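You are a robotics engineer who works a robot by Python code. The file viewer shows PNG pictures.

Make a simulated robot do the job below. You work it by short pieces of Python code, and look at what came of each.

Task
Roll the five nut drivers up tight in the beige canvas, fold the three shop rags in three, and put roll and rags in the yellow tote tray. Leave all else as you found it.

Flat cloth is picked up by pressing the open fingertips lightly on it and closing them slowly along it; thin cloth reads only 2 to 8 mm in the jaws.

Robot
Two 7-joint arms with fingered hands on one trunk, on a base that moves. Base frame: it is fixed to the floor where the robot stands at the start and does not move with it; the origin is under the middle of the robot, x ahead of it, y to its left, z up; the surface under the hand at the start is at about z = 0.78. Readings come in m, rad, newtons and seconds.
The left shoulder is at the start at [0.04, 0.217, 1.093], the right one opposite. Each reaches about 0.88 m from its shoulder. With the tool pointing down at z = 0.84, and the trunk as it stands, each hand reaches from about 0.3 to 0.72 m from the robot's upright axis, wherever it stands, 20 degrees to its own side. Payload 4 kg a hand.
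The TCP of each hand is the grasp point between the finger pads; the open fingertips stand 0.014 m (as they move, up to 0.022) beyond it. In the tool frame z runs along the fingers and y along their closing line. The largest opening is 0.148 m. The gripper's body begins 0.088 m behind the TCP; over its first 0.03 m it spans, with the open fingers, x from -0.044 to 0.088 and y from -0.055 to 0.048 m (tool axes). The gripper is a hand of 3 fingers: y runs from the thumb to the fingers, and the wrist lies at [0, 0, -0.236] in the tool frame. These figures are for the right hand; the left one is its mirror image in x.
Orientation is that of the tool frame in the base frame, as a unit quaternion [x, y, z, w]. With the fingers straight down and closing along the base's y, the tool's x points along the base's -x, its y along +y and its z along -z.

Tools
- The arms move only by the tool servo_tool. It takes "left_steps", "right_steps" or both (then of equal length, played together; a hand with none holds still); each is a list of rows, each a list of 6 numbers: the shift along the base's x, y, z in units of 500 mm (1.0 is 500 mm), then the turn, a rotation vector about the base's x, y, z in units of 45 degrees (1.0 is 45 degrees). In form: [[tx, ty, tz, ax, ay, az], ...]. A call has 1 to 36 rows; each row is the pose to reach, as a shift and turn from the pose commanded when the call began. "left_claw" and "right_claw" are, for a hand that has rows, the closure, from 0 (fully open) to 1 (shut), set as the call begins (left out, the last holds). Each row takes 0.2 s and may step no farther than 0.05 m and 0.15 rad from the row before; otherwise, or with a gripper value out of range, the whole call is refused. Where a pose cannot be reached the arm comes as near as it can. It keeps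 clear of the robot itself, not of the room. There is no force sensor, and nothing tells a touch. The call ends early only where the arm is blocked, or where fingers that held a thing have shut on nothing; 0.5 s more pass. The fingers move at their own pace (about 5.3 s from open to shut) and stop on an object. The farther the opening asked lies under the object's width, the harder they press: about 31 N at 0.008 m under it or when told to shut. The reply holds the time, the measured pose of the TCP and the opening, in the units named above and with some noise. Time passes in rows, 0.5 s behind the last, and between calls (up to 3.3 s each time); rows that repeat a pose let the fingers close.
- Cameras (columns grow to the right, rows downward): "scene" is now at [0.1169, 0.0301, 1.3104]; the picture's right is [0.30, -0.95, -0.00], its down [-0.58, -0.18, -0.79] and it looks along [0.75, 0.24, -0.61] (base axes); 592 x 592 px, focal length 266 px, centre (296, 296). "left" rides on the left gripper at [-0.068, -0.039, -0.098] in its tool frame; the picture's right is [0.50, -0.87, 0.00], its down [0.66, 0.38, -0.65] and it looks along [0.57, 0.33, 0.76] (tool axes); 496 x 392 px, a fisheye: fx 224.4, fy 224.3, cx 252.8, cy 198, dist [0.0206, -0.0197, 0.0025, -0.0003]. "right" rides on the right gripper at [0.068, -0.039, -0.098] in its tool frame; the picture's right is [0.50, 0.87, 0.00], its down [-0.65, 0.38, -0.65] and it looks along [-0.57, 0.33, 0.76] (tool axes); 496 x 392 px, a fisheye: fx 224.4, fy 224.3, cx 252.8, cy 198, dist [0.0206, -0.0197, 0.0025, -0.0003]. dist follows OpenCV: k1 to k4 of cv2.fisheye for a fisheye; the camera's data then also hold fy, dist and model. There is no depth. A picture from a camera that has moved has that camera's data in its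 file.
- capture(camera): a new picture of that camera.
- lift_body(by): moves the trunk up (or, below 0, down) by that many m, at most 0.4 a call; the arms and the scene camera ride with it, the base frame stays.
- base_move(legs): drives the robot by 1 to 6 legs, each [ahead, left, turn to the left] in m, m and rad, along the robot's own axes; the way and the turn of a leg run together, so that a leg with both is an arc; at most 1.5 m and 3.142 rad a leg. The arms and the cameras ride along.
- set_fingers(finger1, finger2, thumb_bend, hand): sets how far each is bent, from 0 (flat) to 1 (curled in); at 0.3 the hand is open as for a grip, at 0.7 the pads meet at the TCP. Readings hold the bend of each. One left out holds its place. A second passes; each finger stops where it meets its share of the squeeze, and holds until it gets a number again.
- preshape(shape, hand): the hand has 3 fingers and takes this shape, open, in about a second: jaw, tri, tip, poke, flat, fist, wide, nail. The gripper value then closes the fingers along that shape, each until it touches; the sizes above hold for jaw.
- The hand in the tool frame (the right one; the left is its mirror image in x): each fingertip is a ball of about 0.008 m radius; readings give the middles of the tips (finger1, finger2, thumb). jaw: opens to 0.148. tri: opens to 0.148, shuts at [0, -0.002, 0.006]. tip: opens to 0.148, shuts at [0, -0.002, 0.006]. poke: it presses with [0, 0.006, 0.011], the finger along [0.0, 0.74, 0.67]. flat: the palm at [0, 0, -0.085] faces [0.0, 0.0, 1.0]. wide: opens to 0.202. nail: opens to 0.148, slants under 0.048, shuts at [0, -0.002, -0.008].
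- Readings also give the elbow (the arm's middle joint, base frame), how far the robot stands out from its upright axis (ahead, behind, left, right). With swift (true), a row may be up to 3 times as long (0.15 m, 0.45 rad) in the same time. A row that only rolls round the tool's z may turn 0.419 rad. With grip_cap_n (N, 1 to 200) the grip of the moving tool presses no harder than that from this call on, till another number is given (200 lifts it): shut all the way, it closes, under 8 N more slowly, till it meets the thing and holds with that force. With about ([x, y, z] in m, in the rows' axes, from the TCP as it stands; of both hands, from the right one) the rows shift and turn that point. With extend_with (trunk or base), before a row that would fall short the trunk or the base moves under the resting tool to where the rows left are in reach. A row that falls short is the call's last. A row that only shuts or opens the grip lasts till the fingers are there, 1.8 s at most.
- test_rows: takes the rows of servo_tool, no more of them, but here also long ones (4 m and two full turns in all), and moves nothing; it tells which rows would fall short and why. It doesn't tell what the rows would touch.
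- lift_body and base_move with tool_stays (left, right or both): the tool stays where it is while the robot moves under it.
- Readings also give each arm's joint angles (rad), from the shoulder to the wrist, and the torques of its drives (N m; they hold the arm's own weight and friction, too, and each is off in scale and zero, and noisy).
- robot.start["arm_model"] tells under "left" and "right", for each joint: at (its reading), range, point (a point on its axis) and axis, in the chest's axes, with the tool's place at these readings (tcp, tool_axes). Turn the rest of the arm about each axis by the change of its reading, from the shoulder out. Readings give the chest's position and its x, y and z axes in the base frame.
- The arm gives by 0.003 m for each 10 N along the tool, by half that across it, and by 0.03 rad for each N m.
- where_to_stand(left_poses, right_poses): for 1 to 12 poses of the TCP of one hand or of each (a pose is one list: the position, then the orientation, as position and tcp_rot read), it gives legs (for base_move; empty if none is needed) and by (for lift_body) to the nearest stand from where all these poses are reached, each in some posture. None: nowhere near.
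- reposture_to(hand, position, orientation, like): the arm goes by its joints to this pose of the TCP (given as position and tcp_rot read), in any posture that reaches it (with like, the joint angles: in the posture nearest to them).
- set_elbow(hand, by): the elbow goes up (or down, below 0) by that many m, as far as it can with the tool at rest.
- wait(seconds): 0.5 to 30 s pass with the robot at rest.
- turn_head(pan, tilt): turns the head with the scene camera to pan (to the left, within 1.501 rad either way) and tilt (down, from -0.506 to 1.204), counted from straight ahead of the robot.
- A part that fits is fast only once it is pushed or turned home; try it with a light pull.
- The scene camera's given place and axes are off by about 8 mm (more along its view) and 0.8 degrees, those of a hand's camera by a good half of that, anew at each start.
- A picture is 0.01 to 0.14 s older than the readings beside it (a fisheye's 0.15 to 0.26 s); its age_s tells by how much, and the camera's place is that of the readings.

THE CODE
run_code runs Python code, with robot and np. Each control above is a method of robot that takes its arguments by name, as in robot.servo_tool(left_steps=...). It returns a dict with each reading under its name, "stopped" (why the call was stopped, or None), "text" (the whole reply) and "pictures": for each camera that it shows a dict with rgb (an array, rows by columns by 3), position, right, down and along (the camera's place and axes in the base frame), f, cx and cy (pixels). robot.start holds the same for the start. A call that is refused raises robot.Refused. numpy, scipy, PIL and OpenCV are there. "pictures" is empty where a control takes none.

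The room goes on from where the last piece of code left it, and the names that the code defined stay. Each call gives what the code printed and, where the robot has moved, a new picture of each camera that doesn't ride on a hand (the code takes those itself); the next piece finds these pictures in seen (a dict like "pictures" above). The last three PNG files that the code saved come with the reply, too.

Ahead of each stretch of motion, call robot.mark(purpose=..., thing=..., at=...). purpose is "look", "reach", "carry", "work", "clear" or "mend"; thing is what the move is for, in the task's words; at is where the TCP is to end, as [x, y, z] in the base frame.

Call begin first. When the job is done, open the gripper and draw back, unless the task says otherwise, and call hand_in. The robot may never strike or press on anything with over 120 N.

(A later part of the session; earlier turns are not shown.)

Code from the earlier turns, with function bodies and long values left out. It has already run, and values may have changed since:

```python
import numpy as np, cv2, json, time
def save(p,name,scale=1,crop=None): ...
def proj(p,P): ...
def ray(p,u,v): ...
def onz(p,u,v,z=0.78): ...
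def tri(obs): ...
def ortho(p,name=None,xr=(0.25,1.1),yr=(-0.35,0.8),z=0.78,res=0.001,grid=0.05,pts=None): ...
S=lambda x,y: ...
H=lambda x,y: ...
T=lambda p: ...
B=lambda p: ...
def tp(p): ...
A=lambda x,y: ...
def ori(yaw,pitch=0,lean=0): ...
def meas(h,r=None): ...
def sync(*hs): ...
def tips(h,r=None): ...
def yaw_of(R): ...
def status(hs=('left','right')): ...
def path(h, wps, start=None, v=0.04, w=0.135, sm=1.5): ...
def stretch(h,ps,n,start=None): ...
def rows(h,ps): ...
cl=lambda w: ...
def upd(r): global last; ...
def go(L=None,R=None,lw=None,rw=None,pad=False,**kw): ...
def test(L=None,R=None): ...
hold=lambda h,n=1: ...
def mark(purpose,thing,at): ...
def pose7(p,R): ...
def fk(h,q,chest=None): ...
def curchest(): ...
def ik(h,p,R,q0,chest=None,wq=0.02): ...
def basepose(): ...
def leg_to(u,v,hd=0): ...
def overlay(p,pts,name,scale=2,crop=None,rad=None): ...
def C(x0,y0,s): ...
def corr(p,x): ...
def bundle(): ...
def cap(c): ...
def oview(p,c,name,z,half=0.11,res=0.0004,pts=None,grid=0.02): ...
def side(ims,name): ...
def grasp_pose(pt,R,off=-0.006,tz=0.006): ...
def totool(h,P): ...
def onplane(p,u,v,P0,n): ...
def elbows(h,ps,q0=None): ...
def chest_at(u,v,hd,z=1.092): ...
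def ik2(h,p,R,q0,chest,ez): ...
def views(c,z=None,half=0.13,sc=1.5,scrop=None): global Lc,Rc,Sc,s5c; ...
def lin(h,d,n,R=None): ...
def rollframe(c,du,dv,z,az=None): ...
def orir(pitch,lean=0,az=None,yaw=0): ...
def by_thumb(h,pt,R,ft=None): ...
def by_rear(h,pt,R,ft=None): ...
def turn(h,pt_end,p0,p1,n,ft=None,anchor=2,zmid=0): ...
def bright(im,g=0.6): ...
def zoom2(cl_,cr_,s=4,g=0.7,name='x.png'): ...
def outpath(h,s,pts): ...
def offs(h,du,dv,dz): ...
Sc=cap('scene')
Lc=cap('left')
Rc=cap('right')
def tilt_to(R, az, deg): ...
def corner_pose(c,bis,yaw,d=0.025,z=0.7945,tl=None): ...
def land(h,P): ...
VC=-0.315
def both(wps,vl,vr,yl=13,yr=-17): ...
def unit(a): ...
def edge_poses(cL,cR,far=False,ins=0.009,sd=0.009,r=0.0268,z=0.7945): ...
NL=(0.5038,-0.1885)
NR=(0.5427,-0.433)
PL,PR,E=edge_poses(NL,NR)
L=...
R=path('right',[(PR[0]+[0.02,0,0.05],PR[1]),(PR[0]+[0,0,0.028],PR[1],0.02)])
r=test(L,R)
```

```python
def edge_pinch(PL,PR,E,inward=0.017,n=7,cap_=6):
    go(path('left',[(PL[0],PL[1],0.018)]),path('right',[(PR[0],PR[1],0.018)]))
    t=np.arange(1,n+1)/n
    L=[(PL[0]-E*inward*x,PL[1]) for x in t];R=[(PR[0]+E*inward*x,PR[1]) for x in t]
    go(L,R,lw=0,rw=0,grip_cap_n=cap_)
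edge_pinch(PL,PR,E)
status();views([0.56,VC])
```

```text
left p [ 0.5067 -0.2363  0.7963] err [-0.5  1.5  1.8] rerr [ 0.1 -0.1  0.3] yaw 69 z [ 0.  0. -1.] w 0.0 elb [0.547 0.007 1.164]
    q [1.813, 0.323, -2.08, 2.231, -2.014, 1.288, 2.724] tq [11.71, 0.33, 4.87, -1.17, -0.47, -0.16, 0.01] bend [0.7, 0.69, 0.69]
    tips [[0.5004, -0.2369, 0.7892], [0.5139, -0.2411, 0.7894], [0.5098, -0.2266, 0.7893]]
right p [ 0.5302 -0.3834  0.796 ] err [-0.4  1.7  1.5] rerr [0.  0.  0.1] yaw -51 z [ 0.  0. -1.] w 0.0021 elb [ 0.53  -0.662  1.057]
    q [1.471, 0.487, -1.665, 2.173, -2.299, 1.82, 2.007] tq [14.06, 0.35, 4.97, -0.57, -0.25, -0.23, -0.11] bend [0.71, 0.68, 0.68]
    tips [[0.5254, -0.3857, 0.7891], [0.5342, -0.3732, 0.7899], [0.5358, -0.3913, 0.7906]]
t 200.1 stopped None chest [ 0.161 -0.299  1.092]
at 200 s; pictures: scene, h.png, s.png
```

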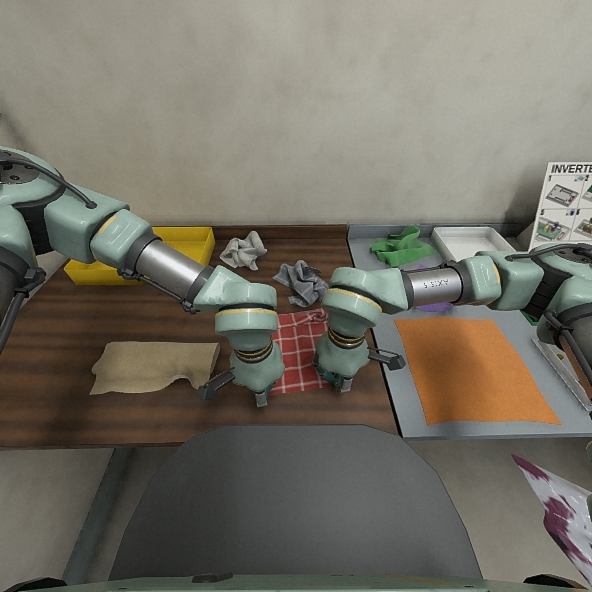

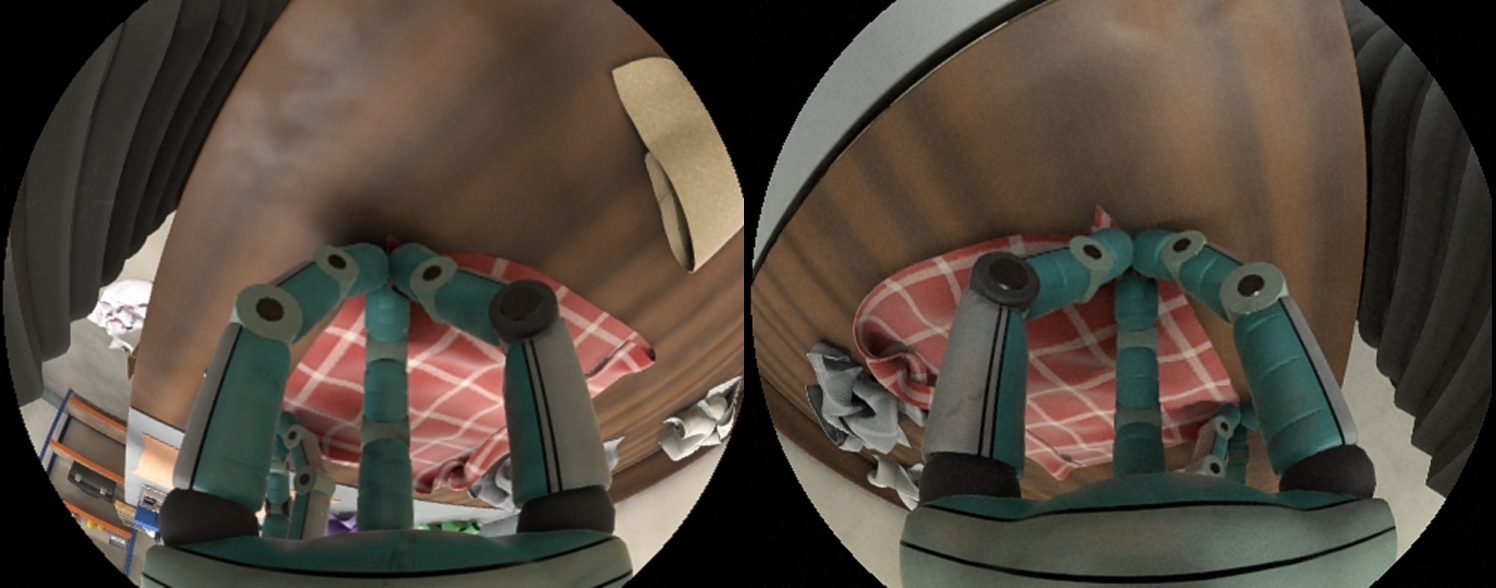

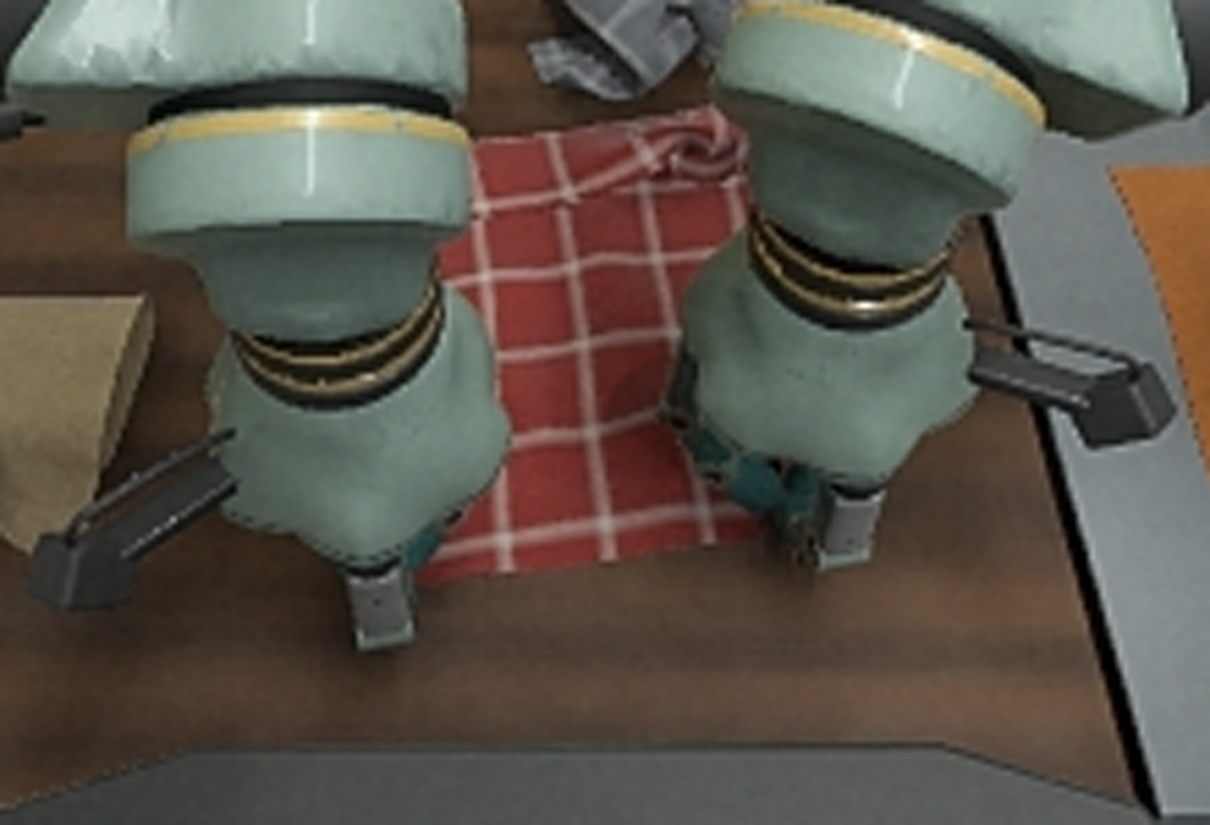

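```python
mark('work','red shop rag',[0.62,-0.39,1.05])
go(path('left',[((0.52,-0.237,0.84),ori(66),0.018)]),path('right',[((0.535,-0.386,0.84),ori(-54),0.018)]))
status();views([0.56,VC])
```

```text
left p [ 0.5198 -0.2356  0.8396] err [-0.2  1.4 -0.4] rerr [ 0.1 -0.   0.2] yaw 66 z [ 0.  0. -1.] w 0.0 elb [0.535 0.016 1.196]
    q [1.904, 0.353, -2.023, 2.206, -1.878, 1.326, 2.557] tq [13.25, 1.16, 7.02, -2.04, -0.33, 0.14, -0.08] bend [0.71, 0.69, 0.7]
    tips [[0.5153, -0.2372, 0.8319], [0.5258, -0.2431, 0.8331], [0.5235, -0.2273, 0.8337]]
right p [ 0.535  -0.3846  0.8401] err [0.  1.4 0.1] rerr [-0.   0.2  0.1] yaw -54 z [-0. -0. -1.] w 0.0026 elb [ 0.531 -0.664  1.085]
    q [1.548, 0.494, -1.597, 2.176, -2.213, 1.887, 2.016] tq [16.3, 0.94, 6.03, 0.13, 0.14, -0.06, -0.07] bend [0.71, 0.69, 0.69]
    tips [[0.5296, -0.3874, 0.8345], [0.5395, -0.3747, 0.834], [0.5401, -0.3928, 0.8347]]
t 201.7 stopped None chest [ 0.162 -0.299  1.092]
at 202 s; pictures: scene, h.png, s.png
```

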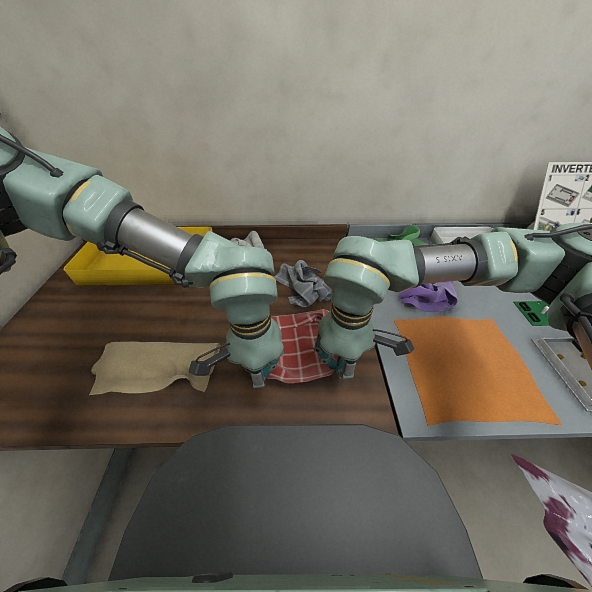

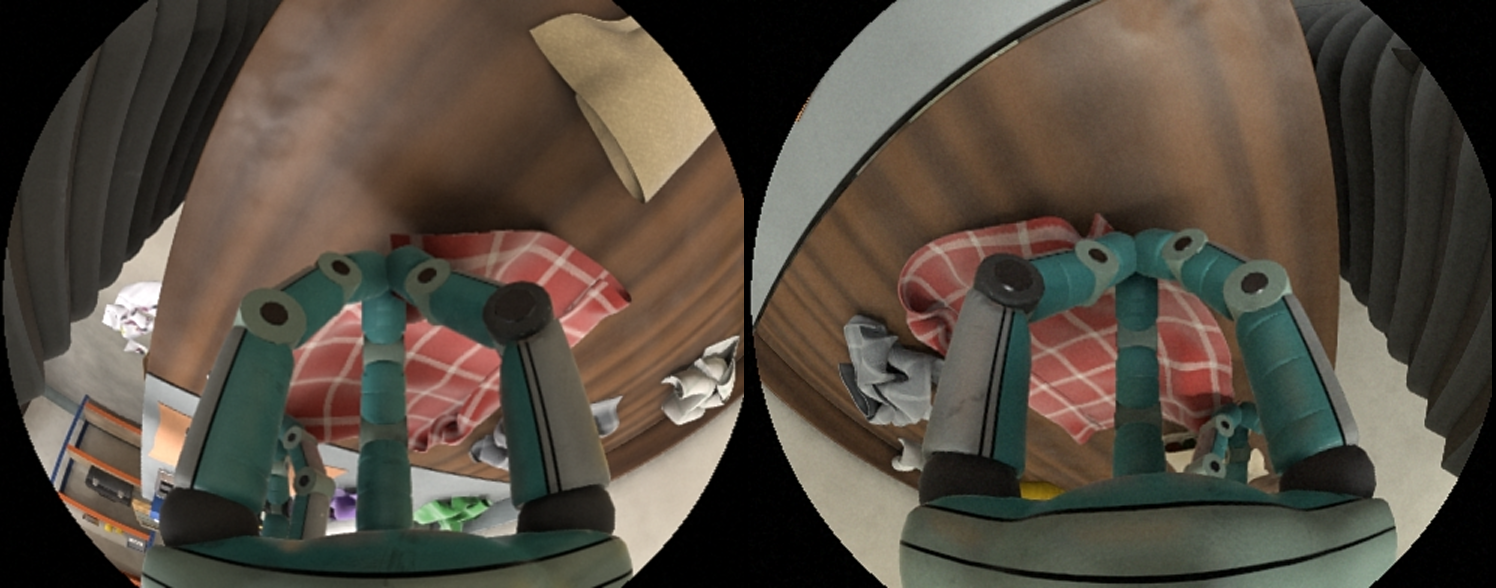

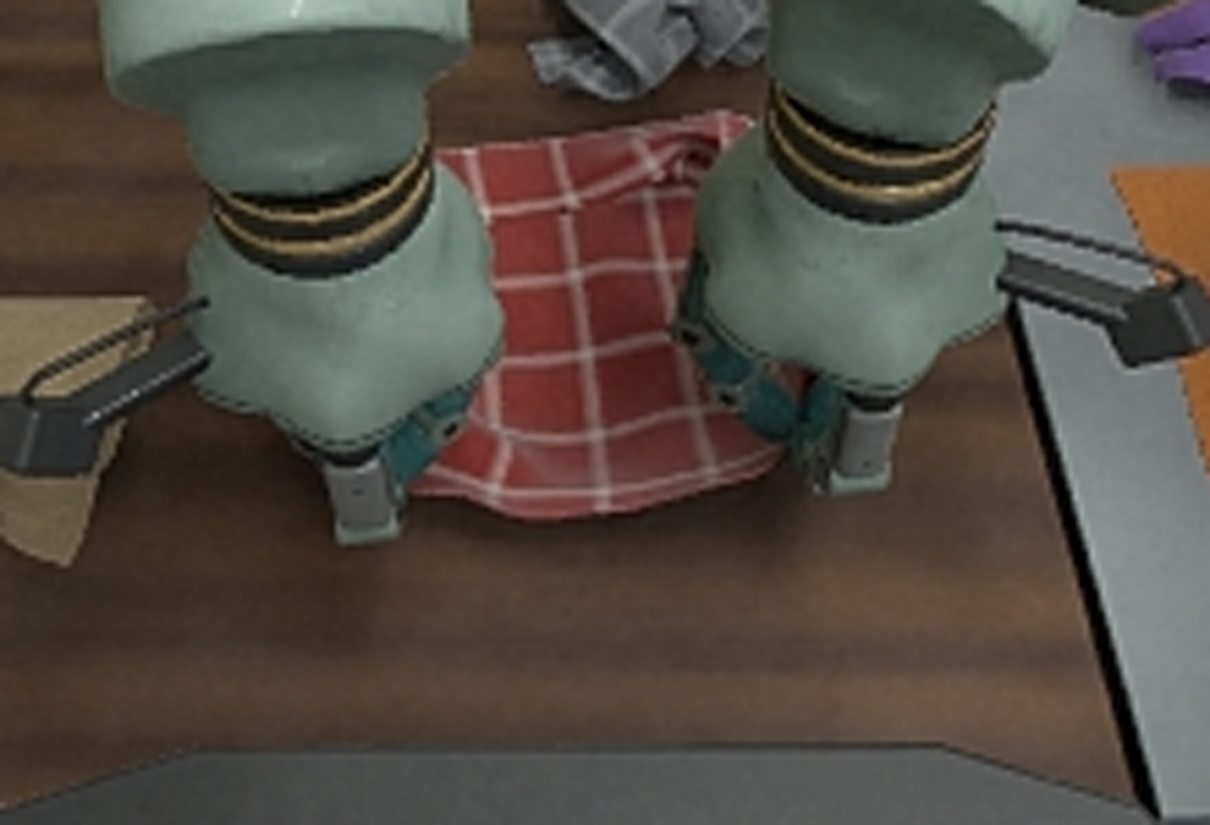

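```python
VC=-0.312;vl,vr=VC+0.084,VC-0.084
L,R=both([(0.585,0.92),(0.665,1.06)],vl,vr,60,-60)
r=test(L,R)
if 'every row' in r['text']:
    go(L,R);status();views([0.665,VC],z=0.92)
```

```text
every row is in reach
left fingertips at the last pose, as now bent (base frame): [[0.696, 0.059, 1.053], [0.707, 0.057, 1.054], [0.701, 0.071, 1.054]]
right fingertips at the last pose, as now bent (base frame): [[0.764, -0.096, 1.054], [0.77, -0.08, 1.054], [0.775, -0.097, 1.055]]
left p [ 0.6647 -0.227   1.0602] err [-0.3  1.   0.2] rerr [0.1 0.1 0.3] yaw 60 z [-0.  0. -1.] w 0.0 elb [ 0.488 -0.006  1.305]
    q [2.236, 0.288, -1.99, 1.449, -1.477, 1.789, 1.492] tq [14.56, 1.27, 5.1, -4.77, -0.64, 0.22, -0.05] bend [0.71, 0.69, 0.7]
    tips [[0.6601, -0.2272, 1.0544], [0.6692, -0.2353, 1.0544], [0.669, -0.2195, 1.053]]
right p [ 0.6653 -0.3941  1.0597] err [ 0.3  1.9 -0.3] rerr [0.2 0.4 0.2] yaw -60 z [-0.01  0.   -1.  ] w 0.0024 elb [ 0.513 -0.624  1.241]
    q [2.007, 0.38, -1.602, 1.464, -1.93, 2.161, 1.396] tq [19.07, 0.51, 5.89, -2.49, -0.13, 0.13, -0.1] bend [0.7, 0.69, 0.69]
    tips [[0.6594, -0.3959, 1.0529], [0.6707, -0.3857, 1.0532], [0.6695, -0.4028, 1.0542]]
t 204.0 stopped None chest [ 0.162 -0.299  1.093]
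at 204 s; pictures: scene, h.png, s.png
```

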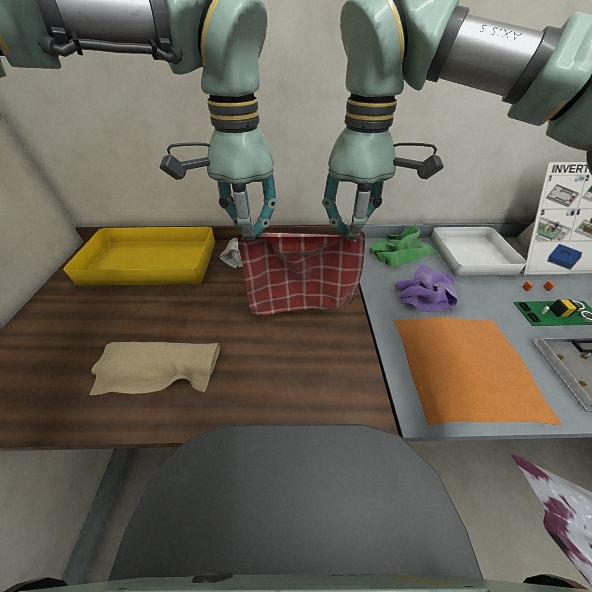

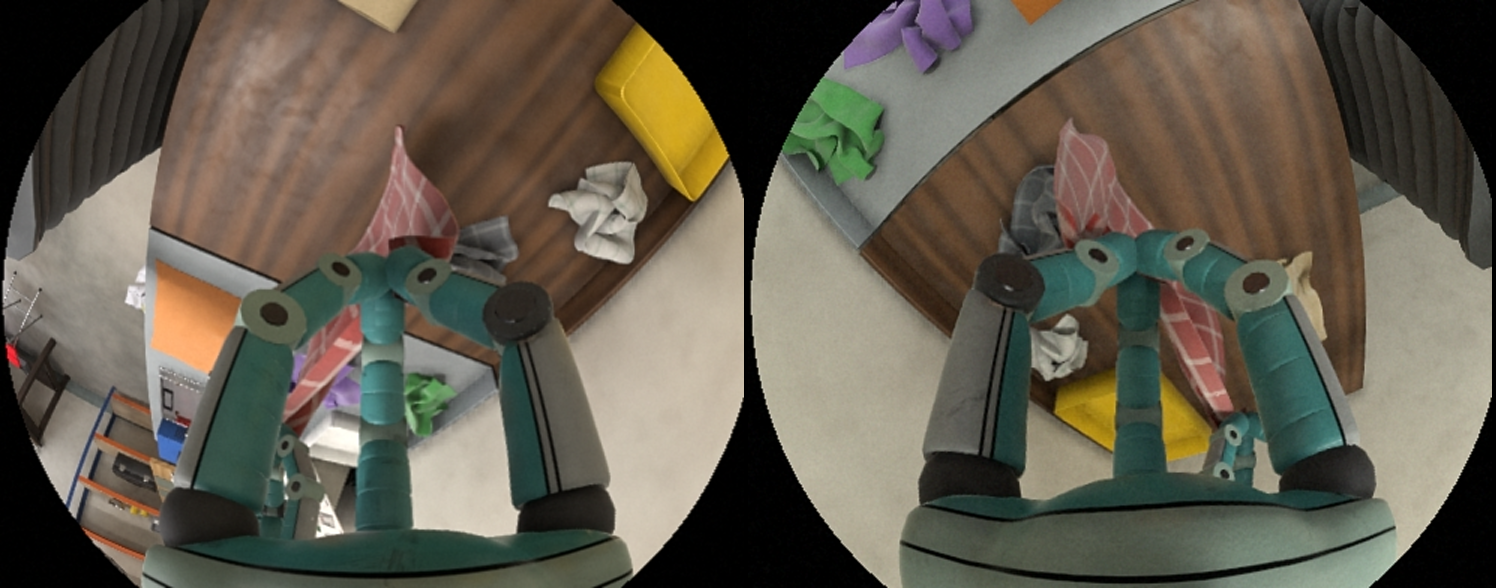

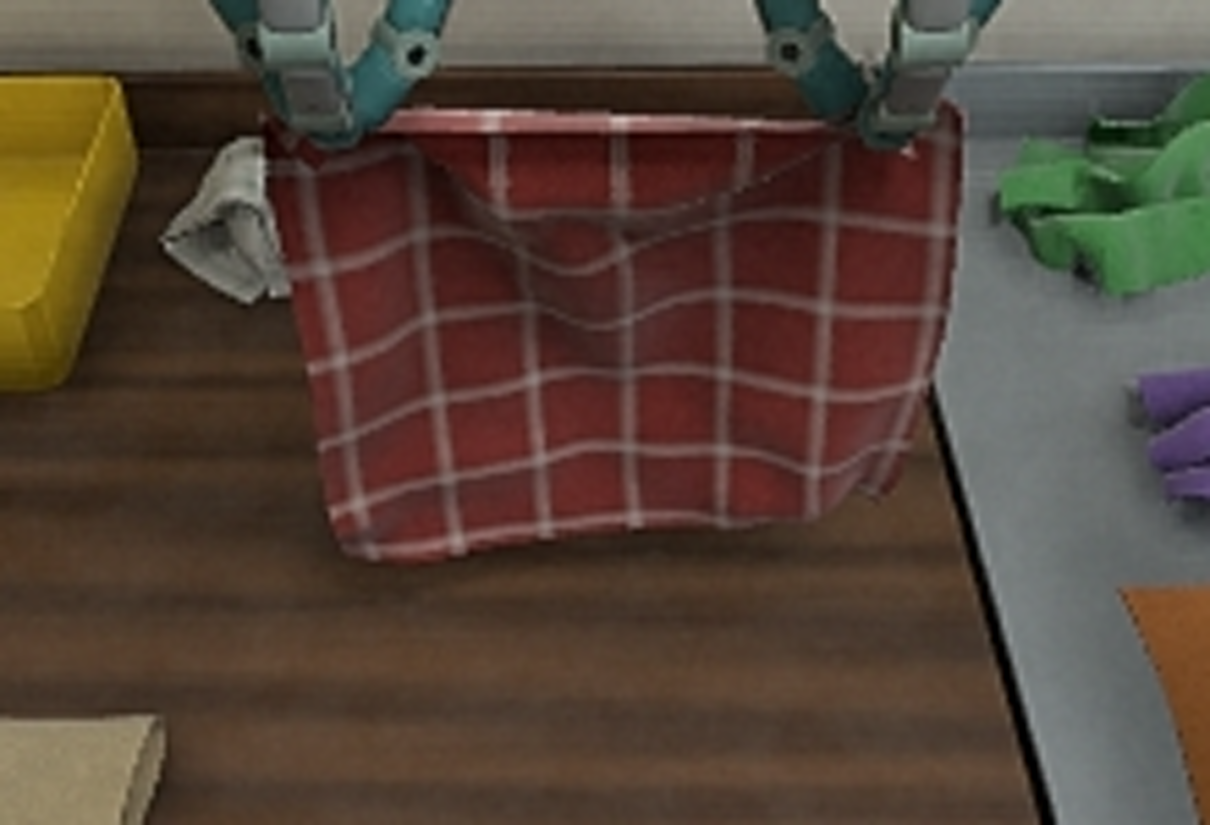

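```python
mark('work','red shop rag',[0.47,vr,0.868])
L,R=both([(0.645,1.035,0.03),(0.55,0.945,0.03),(0.47,0.868,0.03)],vl,vr,60,-60)
r=test(L,R)
if 'every row' in r['text']:
    go(L,R);status();views([0.56,VC])
```

```text
every row is in reach
left fingertips at the last pose, as now bent (base frame): [[0.517, -0.02, 0.862], [0.529, -0.023, 0.862], [0.523, -0.008, 0.861]]
right fingertips at the last pose, as now bent (base frame): [[0.585, -0.175, 0.861], [0.591, -0.16, 0.862], [0.597, -0.176, 0.863]]
left p [ 0.47   -0.2269  0.8679] err [-0.   1.1 -0.1] rerr [0.1 0.2 0.3] yaw 60 z [-0.  0. -1.] w 0.0 elb [0.525 0.02  1.223]
    q [1.986, 0.361, -1.979, 2.384, -1.845, 1.326, 2.606] tq [12.05, 0.84, 5.15, -1.35, -0.28, 0.42, -0.05] bend [0.71, 0.69, 0.7]
    tips [[0.4653, -0.2271, 0.8621], [0.4744, -0.2352, 0.8621], [0.4742, -0.2194, 0.8607]]
right p [ 0.4699 -0.3943  0.8682] err [-0.1  1.7  0.2] rerr [0.1 0.2 0.2] yaw -60 z [-0.  0. -1.] w 0.0024 elb [ 0.53  -0.666  1.094]
    q [1.569, 0.501, -1.511, 2.416, -2.175, 1.965, 2.309] tq [14.46, 0.87, 5.17, -0.4, 0.15, 0.08, -0.09] bend [0.7, 0.69, 0.69]
    tips [[0.4641, -0.3961, 0.8614], [0.4754, -0.3859, 0.8617], [0.4741, -0.4029, 0.8628]]
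t 206.9 stopped None chest [ 0.162 -0.299  1.092]
at 207 s; pictures: scene, h.png, s.png
```

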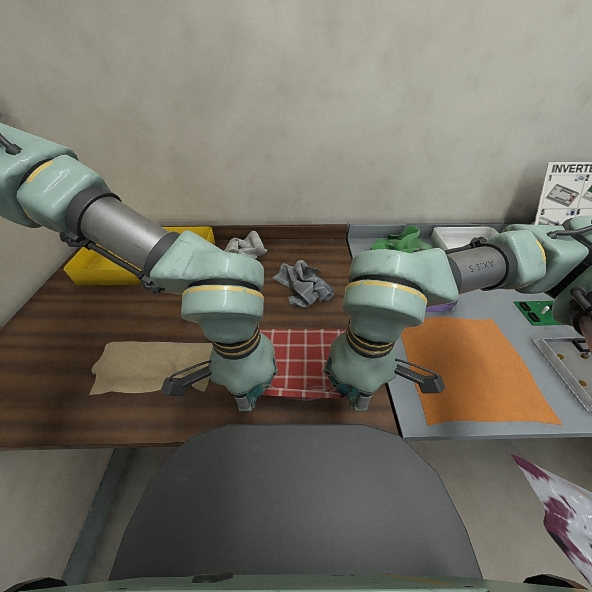

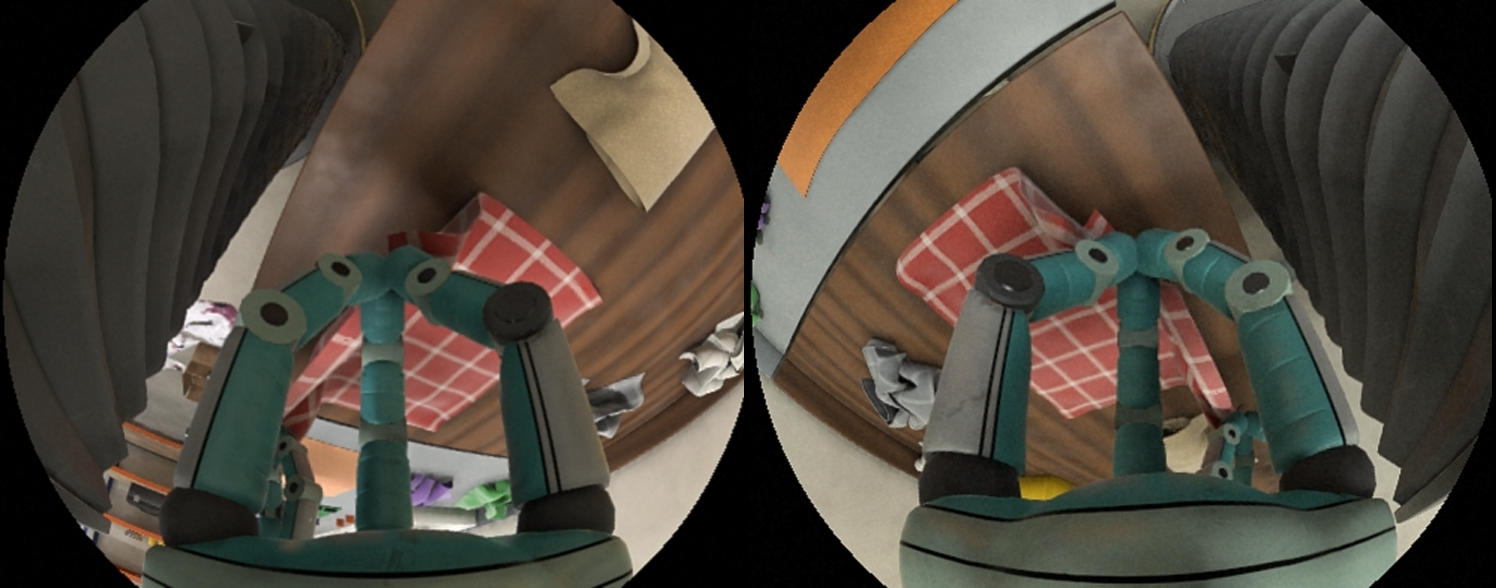

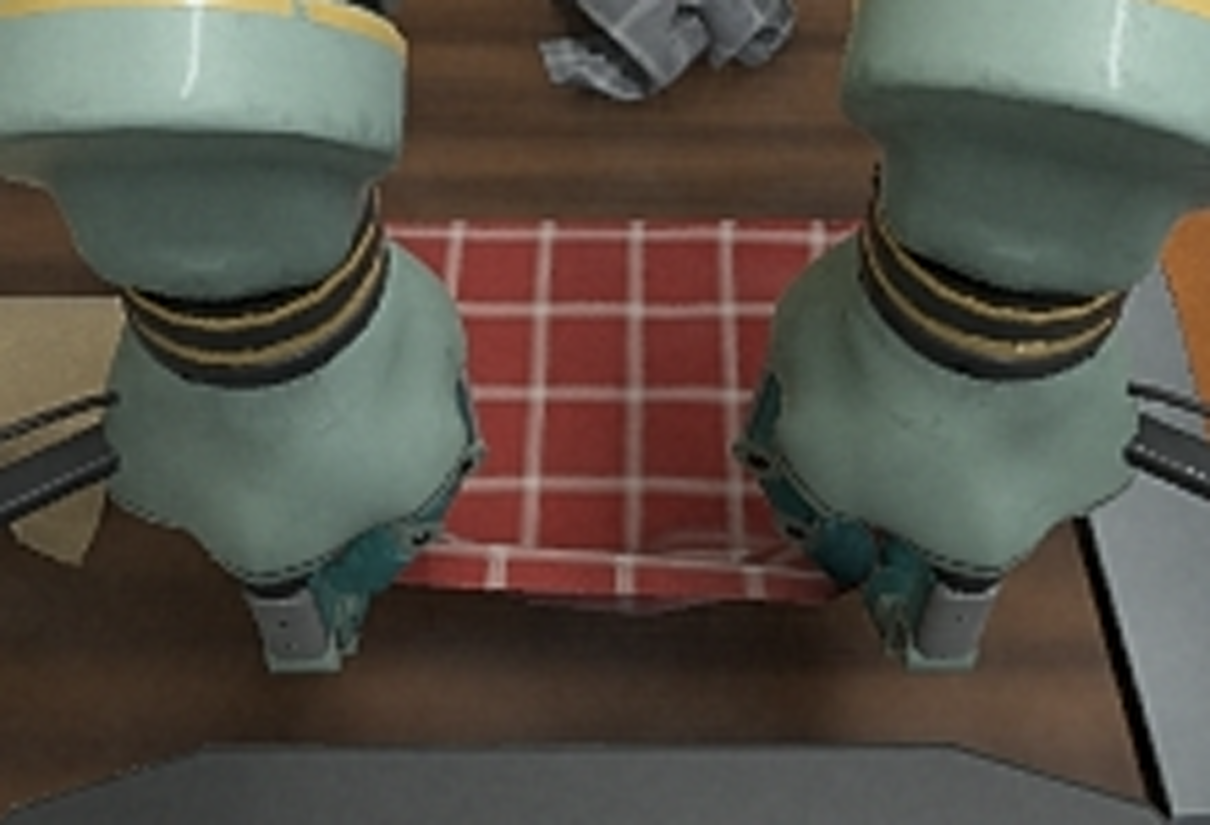

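```python
a=ortho(Lc,None,(0.42,0.70),(-0.32,-0.14),0.782,0.0004,0.02);b=ortho(Rc,None,(0.42,0.70),(-0.48,-0.30),0.782,0.0004,0.02)
side([a,b],'o.png')
print(onz(Sc,*s5c(637,221),0.782),onz(Sc,*s5c(458,221),0.782),onz(Sc,*s5c(820,221),0.782))
save(Rc,'r.png',4,crop=(80,90,330,300));save(Lc,'l.png',4,crop=(180,100,430,310))
```

```text
[ 0.666 -0.326  0.782] [ 0.6669 -0.2474  0.782 ] [ 0.6652 -0.4064  0.782 ]
at 207 s; pictures: o.png, r.png, l.png
```

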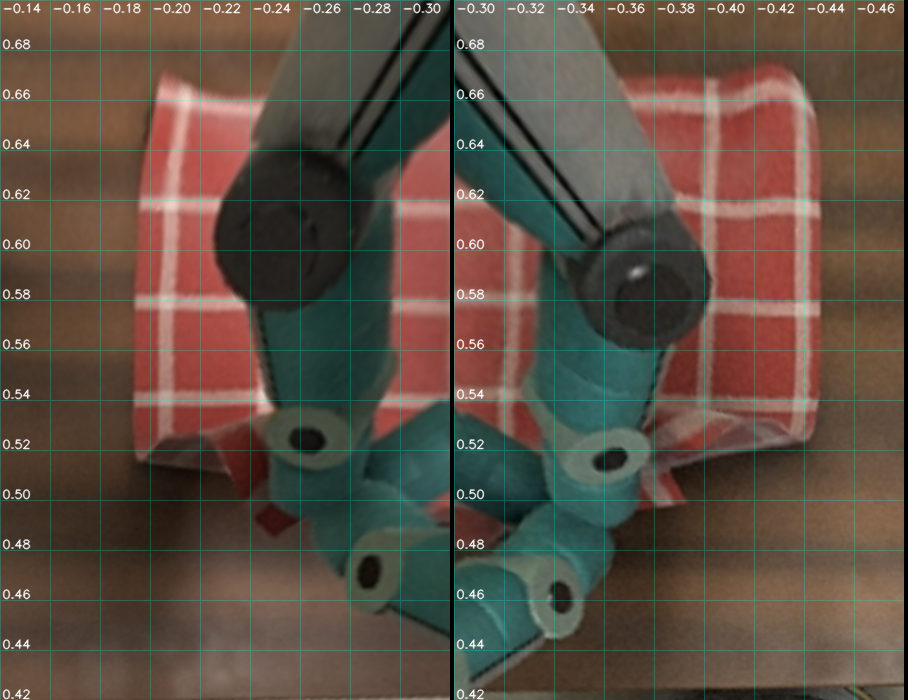

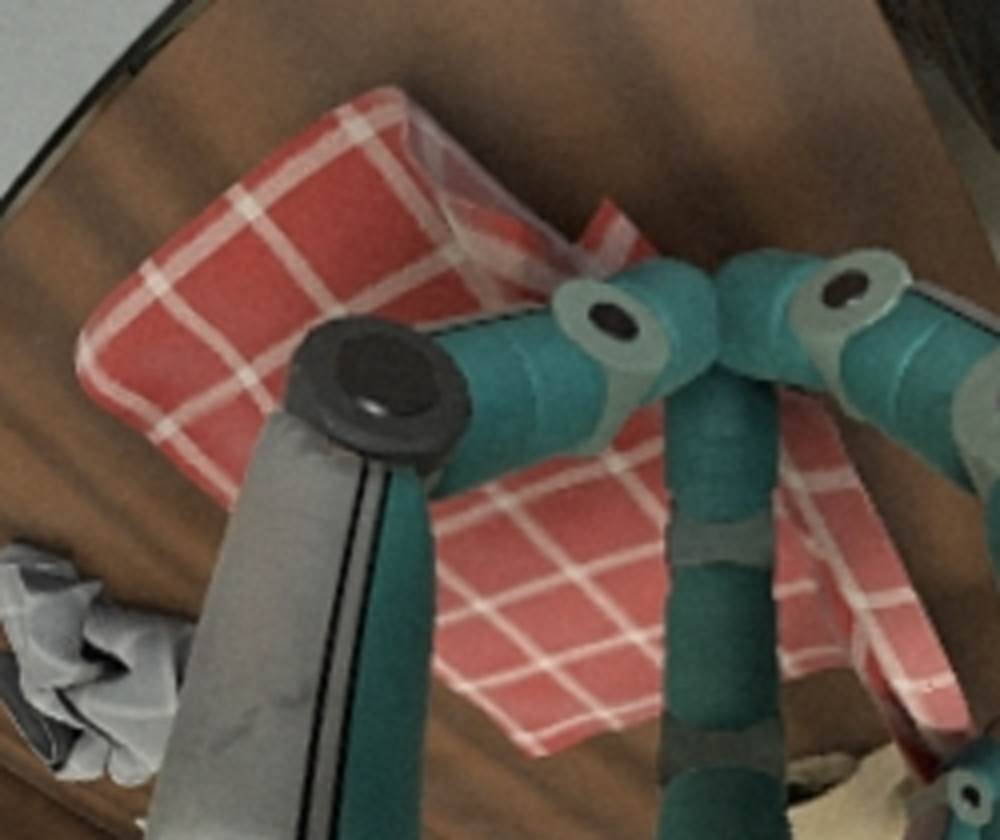

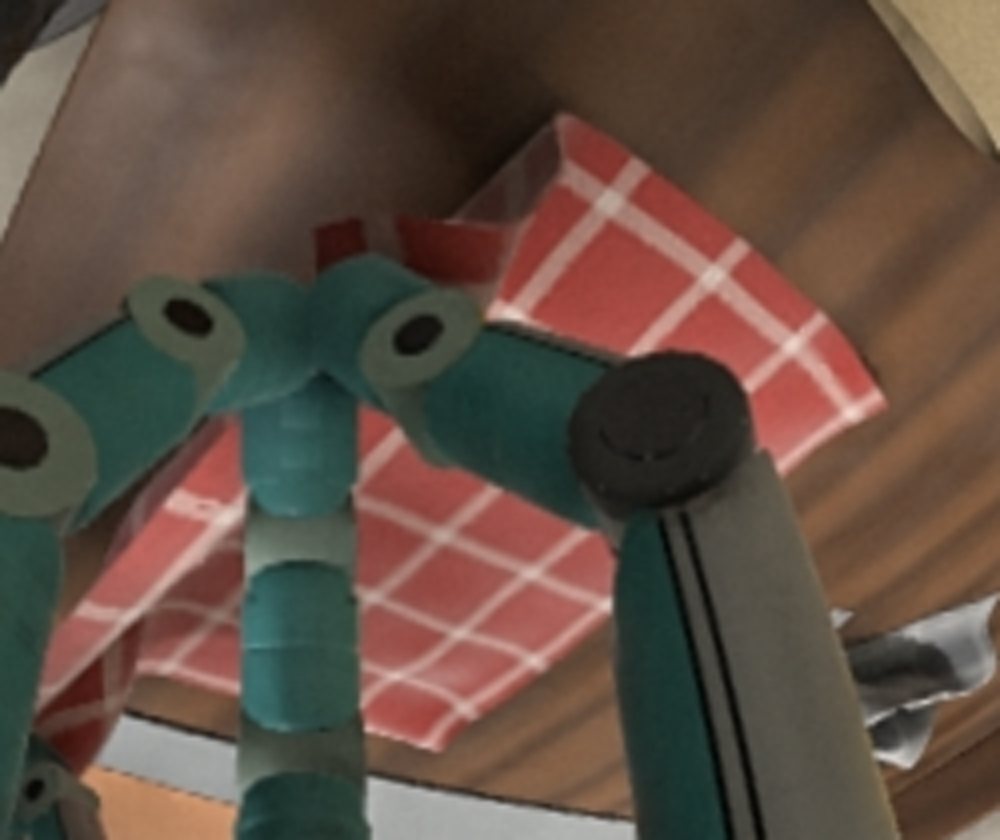

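```python
VC=-0.3215;vl,vr=VC+0.086,VC-0.086
mark('work','red shop rag',[0.565,vr,0.80])
L,R=both([(0.472,0.85,0.02),(0.497,0.848,0.02),(0.535,0.835,0.02),(0.562,0.814,0.02),(0.565,0.803,0.015)],vl,vr,60,-60)
go(L,R);status();views([0.56,VC])
save(Rc,'r.png',4,crop=(80,90,330,300))
```

```text
left p [ 0.5645 -0.235   0.8031] err [-0.5  0.5  0.1] rerr [-0.1 -0.1  0.3] yaw 60 z [ 0. -0. -1.] w 0.0 elb [0.544 0.011 1.175]
    q [1.845, 0.332, -2.103, 2.039, -1.876, 1.253, 2.335] tq [14.06, 1.39, 4.81, -2.36, -0.5, 0.66, 0.0] bend [0.71, 0.69, 0.7]
    tips [[0.5604, -0.2359, 0.7971], [0.5689, -0.2434, 0.7973], [0.5688, -0.2276, 0.7959]]
right p [ 0.565  -0.4056  0.8031] err [0.  1.9 0.1] rerr [-0.2 -0.  -0.3] yaw -60 z [ 0. -0. -1.] w 0.0021 elb [ 0.522 -0.68   1.064]
    q [1.487, 0.543, -1.644, 2.082, -2.269, 1.824, 2.019] tq [16.51, 0.99, 5.66, -0.61, -0.08, 0.35, -0.13] bend [0.7, 0.68, 0.69]
    tips [[0.5586, -0.4067, 0.7955], [0.5704, -0.3958, 0.7971], [0.5683, -0.4124, 0.7975]]
t 209.3 stopped None chest [ 0.162 -0.299  1.093]
at 209 s; pictures: scene, h.png, s.png, r.png
```

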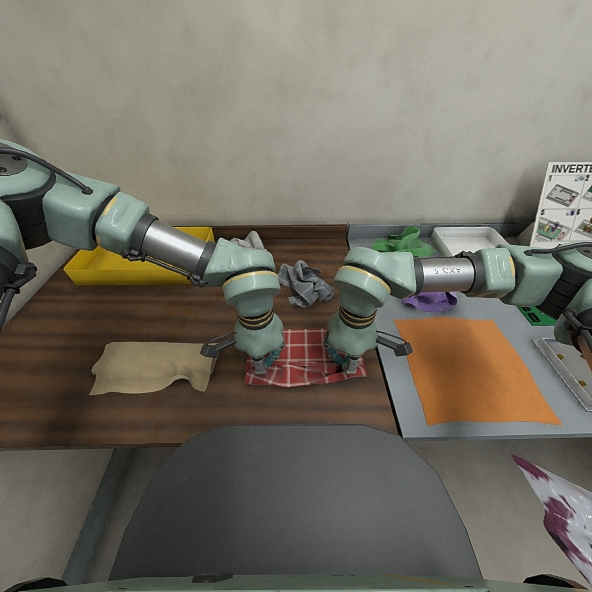

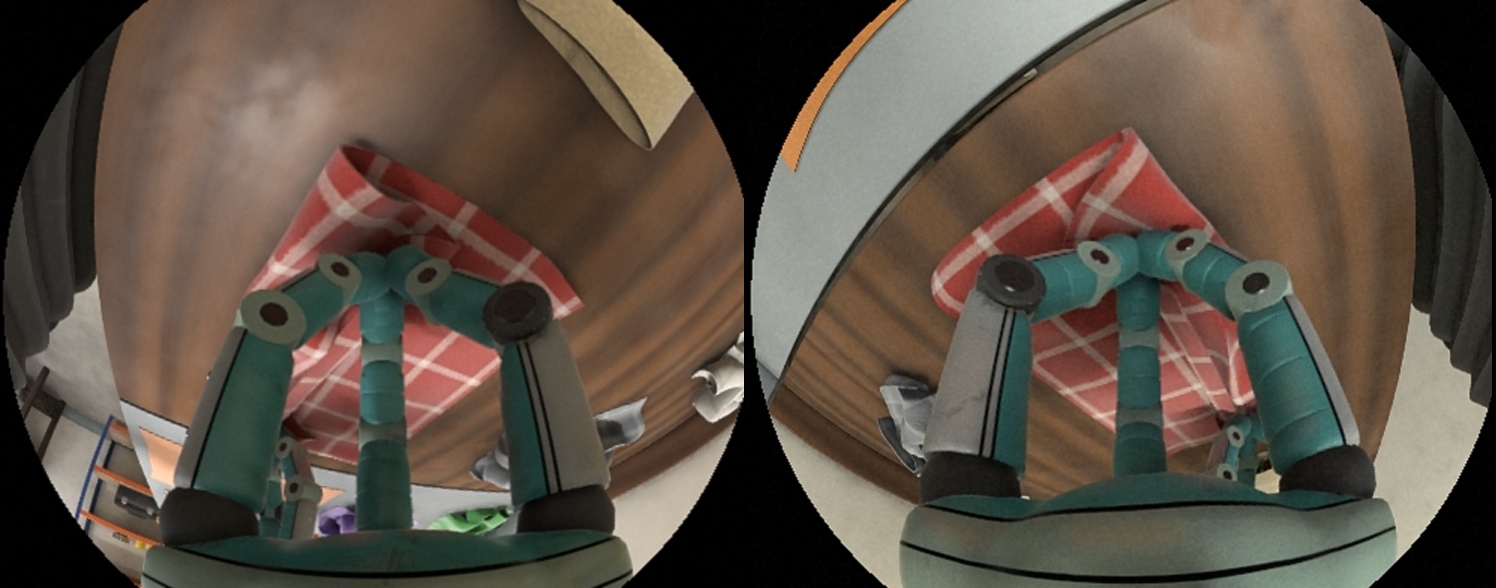

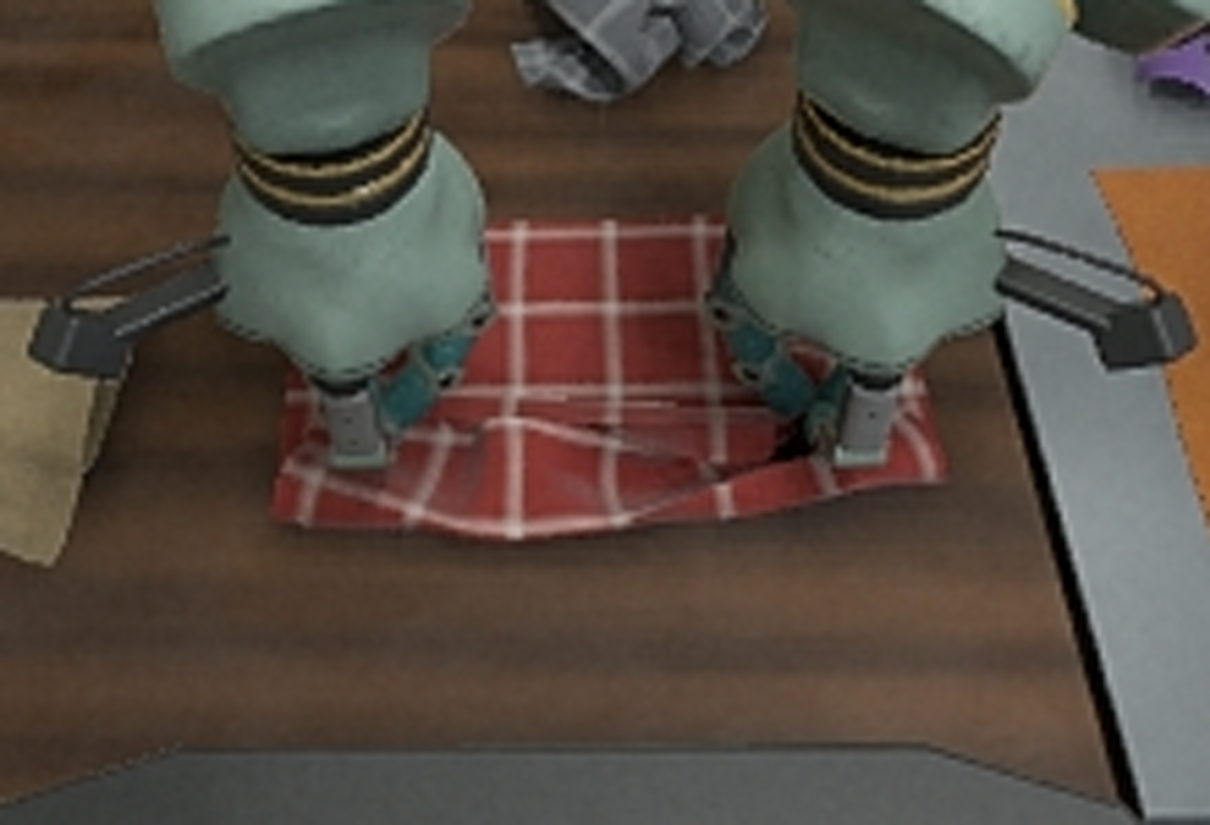

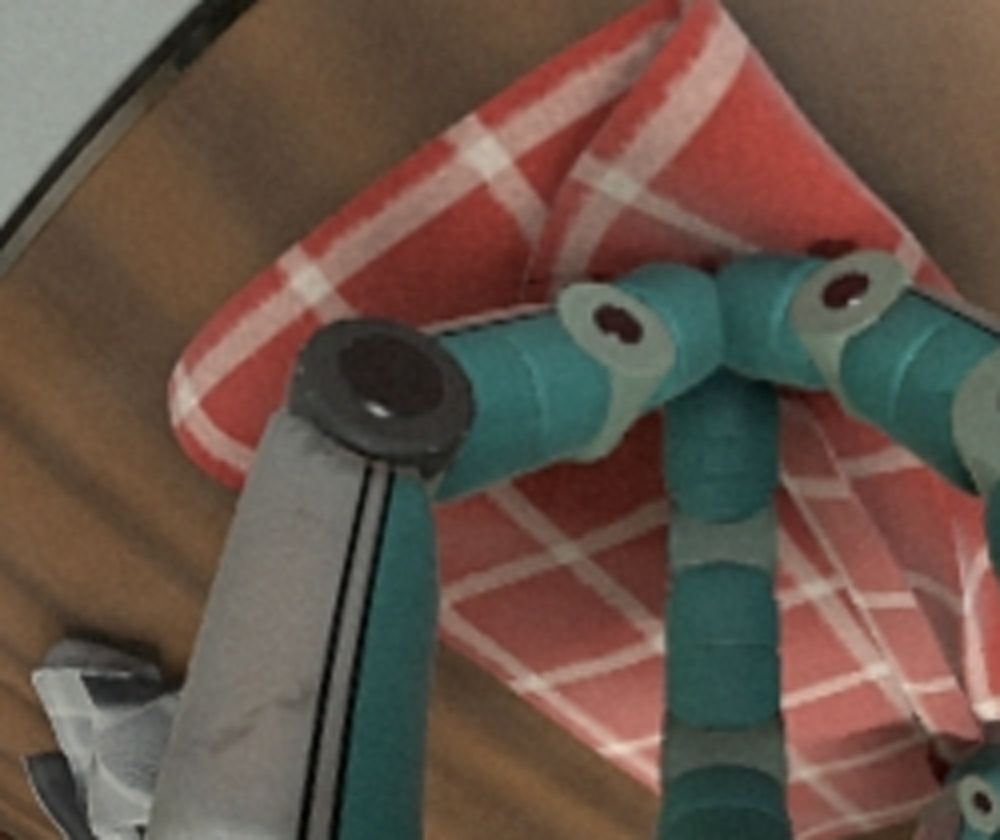

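```python
def both(wps,vl,vr,yl=60,yr=-60):
    # wps: (u,z,pitch[,speed])
    L=path('left',[((w[0],vl,w[1]),ori(yl,w[2]),*w[3:]) for w in wps]);R=path('right',[((w[0],vr,w[1]),ori(yr,w[2]),*w[3:]) for w in wps]);return L,R
print(onz(Sc,*s5c(272,520),0.786),onz(Sc,*s5c(945,480),0.786))
mark('mend','red shop rag',[0.44,vr,0.812])
L,R=both([(0.555,0.85,-5,0.025),(0.52,0.882,-14,0.025),(0.468,0.845,-28,0.025),(0.44,0.812,-32,0.02)],vl,vr)
r=test(L,R)
if 'every row' in r['text']:
    go(L,R);status();views([0.56,VC])
```

```text
[ 0.527  -0.1961  0.786 ] [ 0.5403 -0.4484  0.786 ]
every row is in reach
left fingertips at the last pose, as now bent (base frame): [[0.492, -0.04, 0.809], [0.501, -0.043, 0.805], [0.494, -0.029, 0.804]]
right fingertips at the last pose, as now bent (base frame): [[0.559, -0.198, 0.81], [0.564, -0.184, 0.805], [0.57, -0.199, 0.806]]
left p [ 0.4399 -0.2344  0.8118] err [-0.1  1.1 -0.2] rerr [0.3 0.  0.2] yaw 64 z [-0.53  0.   -0.85] w 0.0 elb [0.549 0.019 1.13 ]
    q [1.714, 0.36, -2.028, 2.018, -1.417, 1.393, 2.054] tq [13.45, 1.13, 5.46, -1.54, -0.24, 0.74, 0.11] bend [0.71, 0.69, 0.7]
    tips [[0.4332, -0.2353, 0.8089], [0.4406, -0.2427, 0.8045], [0.4397, -0.2269, 0.8035]]
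right p [ 0.4401 -0.4057  0.8123] err [0.1 1.8 0.3] rerr [ 0.1 -0.2 -0.2] yaw -64 z [-0.53  0.   -0.85] w 0.0021 elb [ 0.515 -0.682  1.024]
    q [1.356, 0.548, -1.567, 2.068, -1.862, 1.939, 1.939] tq [15.69, 2.51, 5.45, 1.15, 0.53, 0.54, -0.06] bend [0.7, 0.68, 0.69]
    tips [[0.4306, -0.4068, 0.8092], [0.4414, -0.3958, 0.8044], [0.4399, -0.4124, 0.8058]]
t 211.9 stopped None chest [ 0.162 -0.299  1.092]
at 212 s; pictures: scene, h.png, s.png
```

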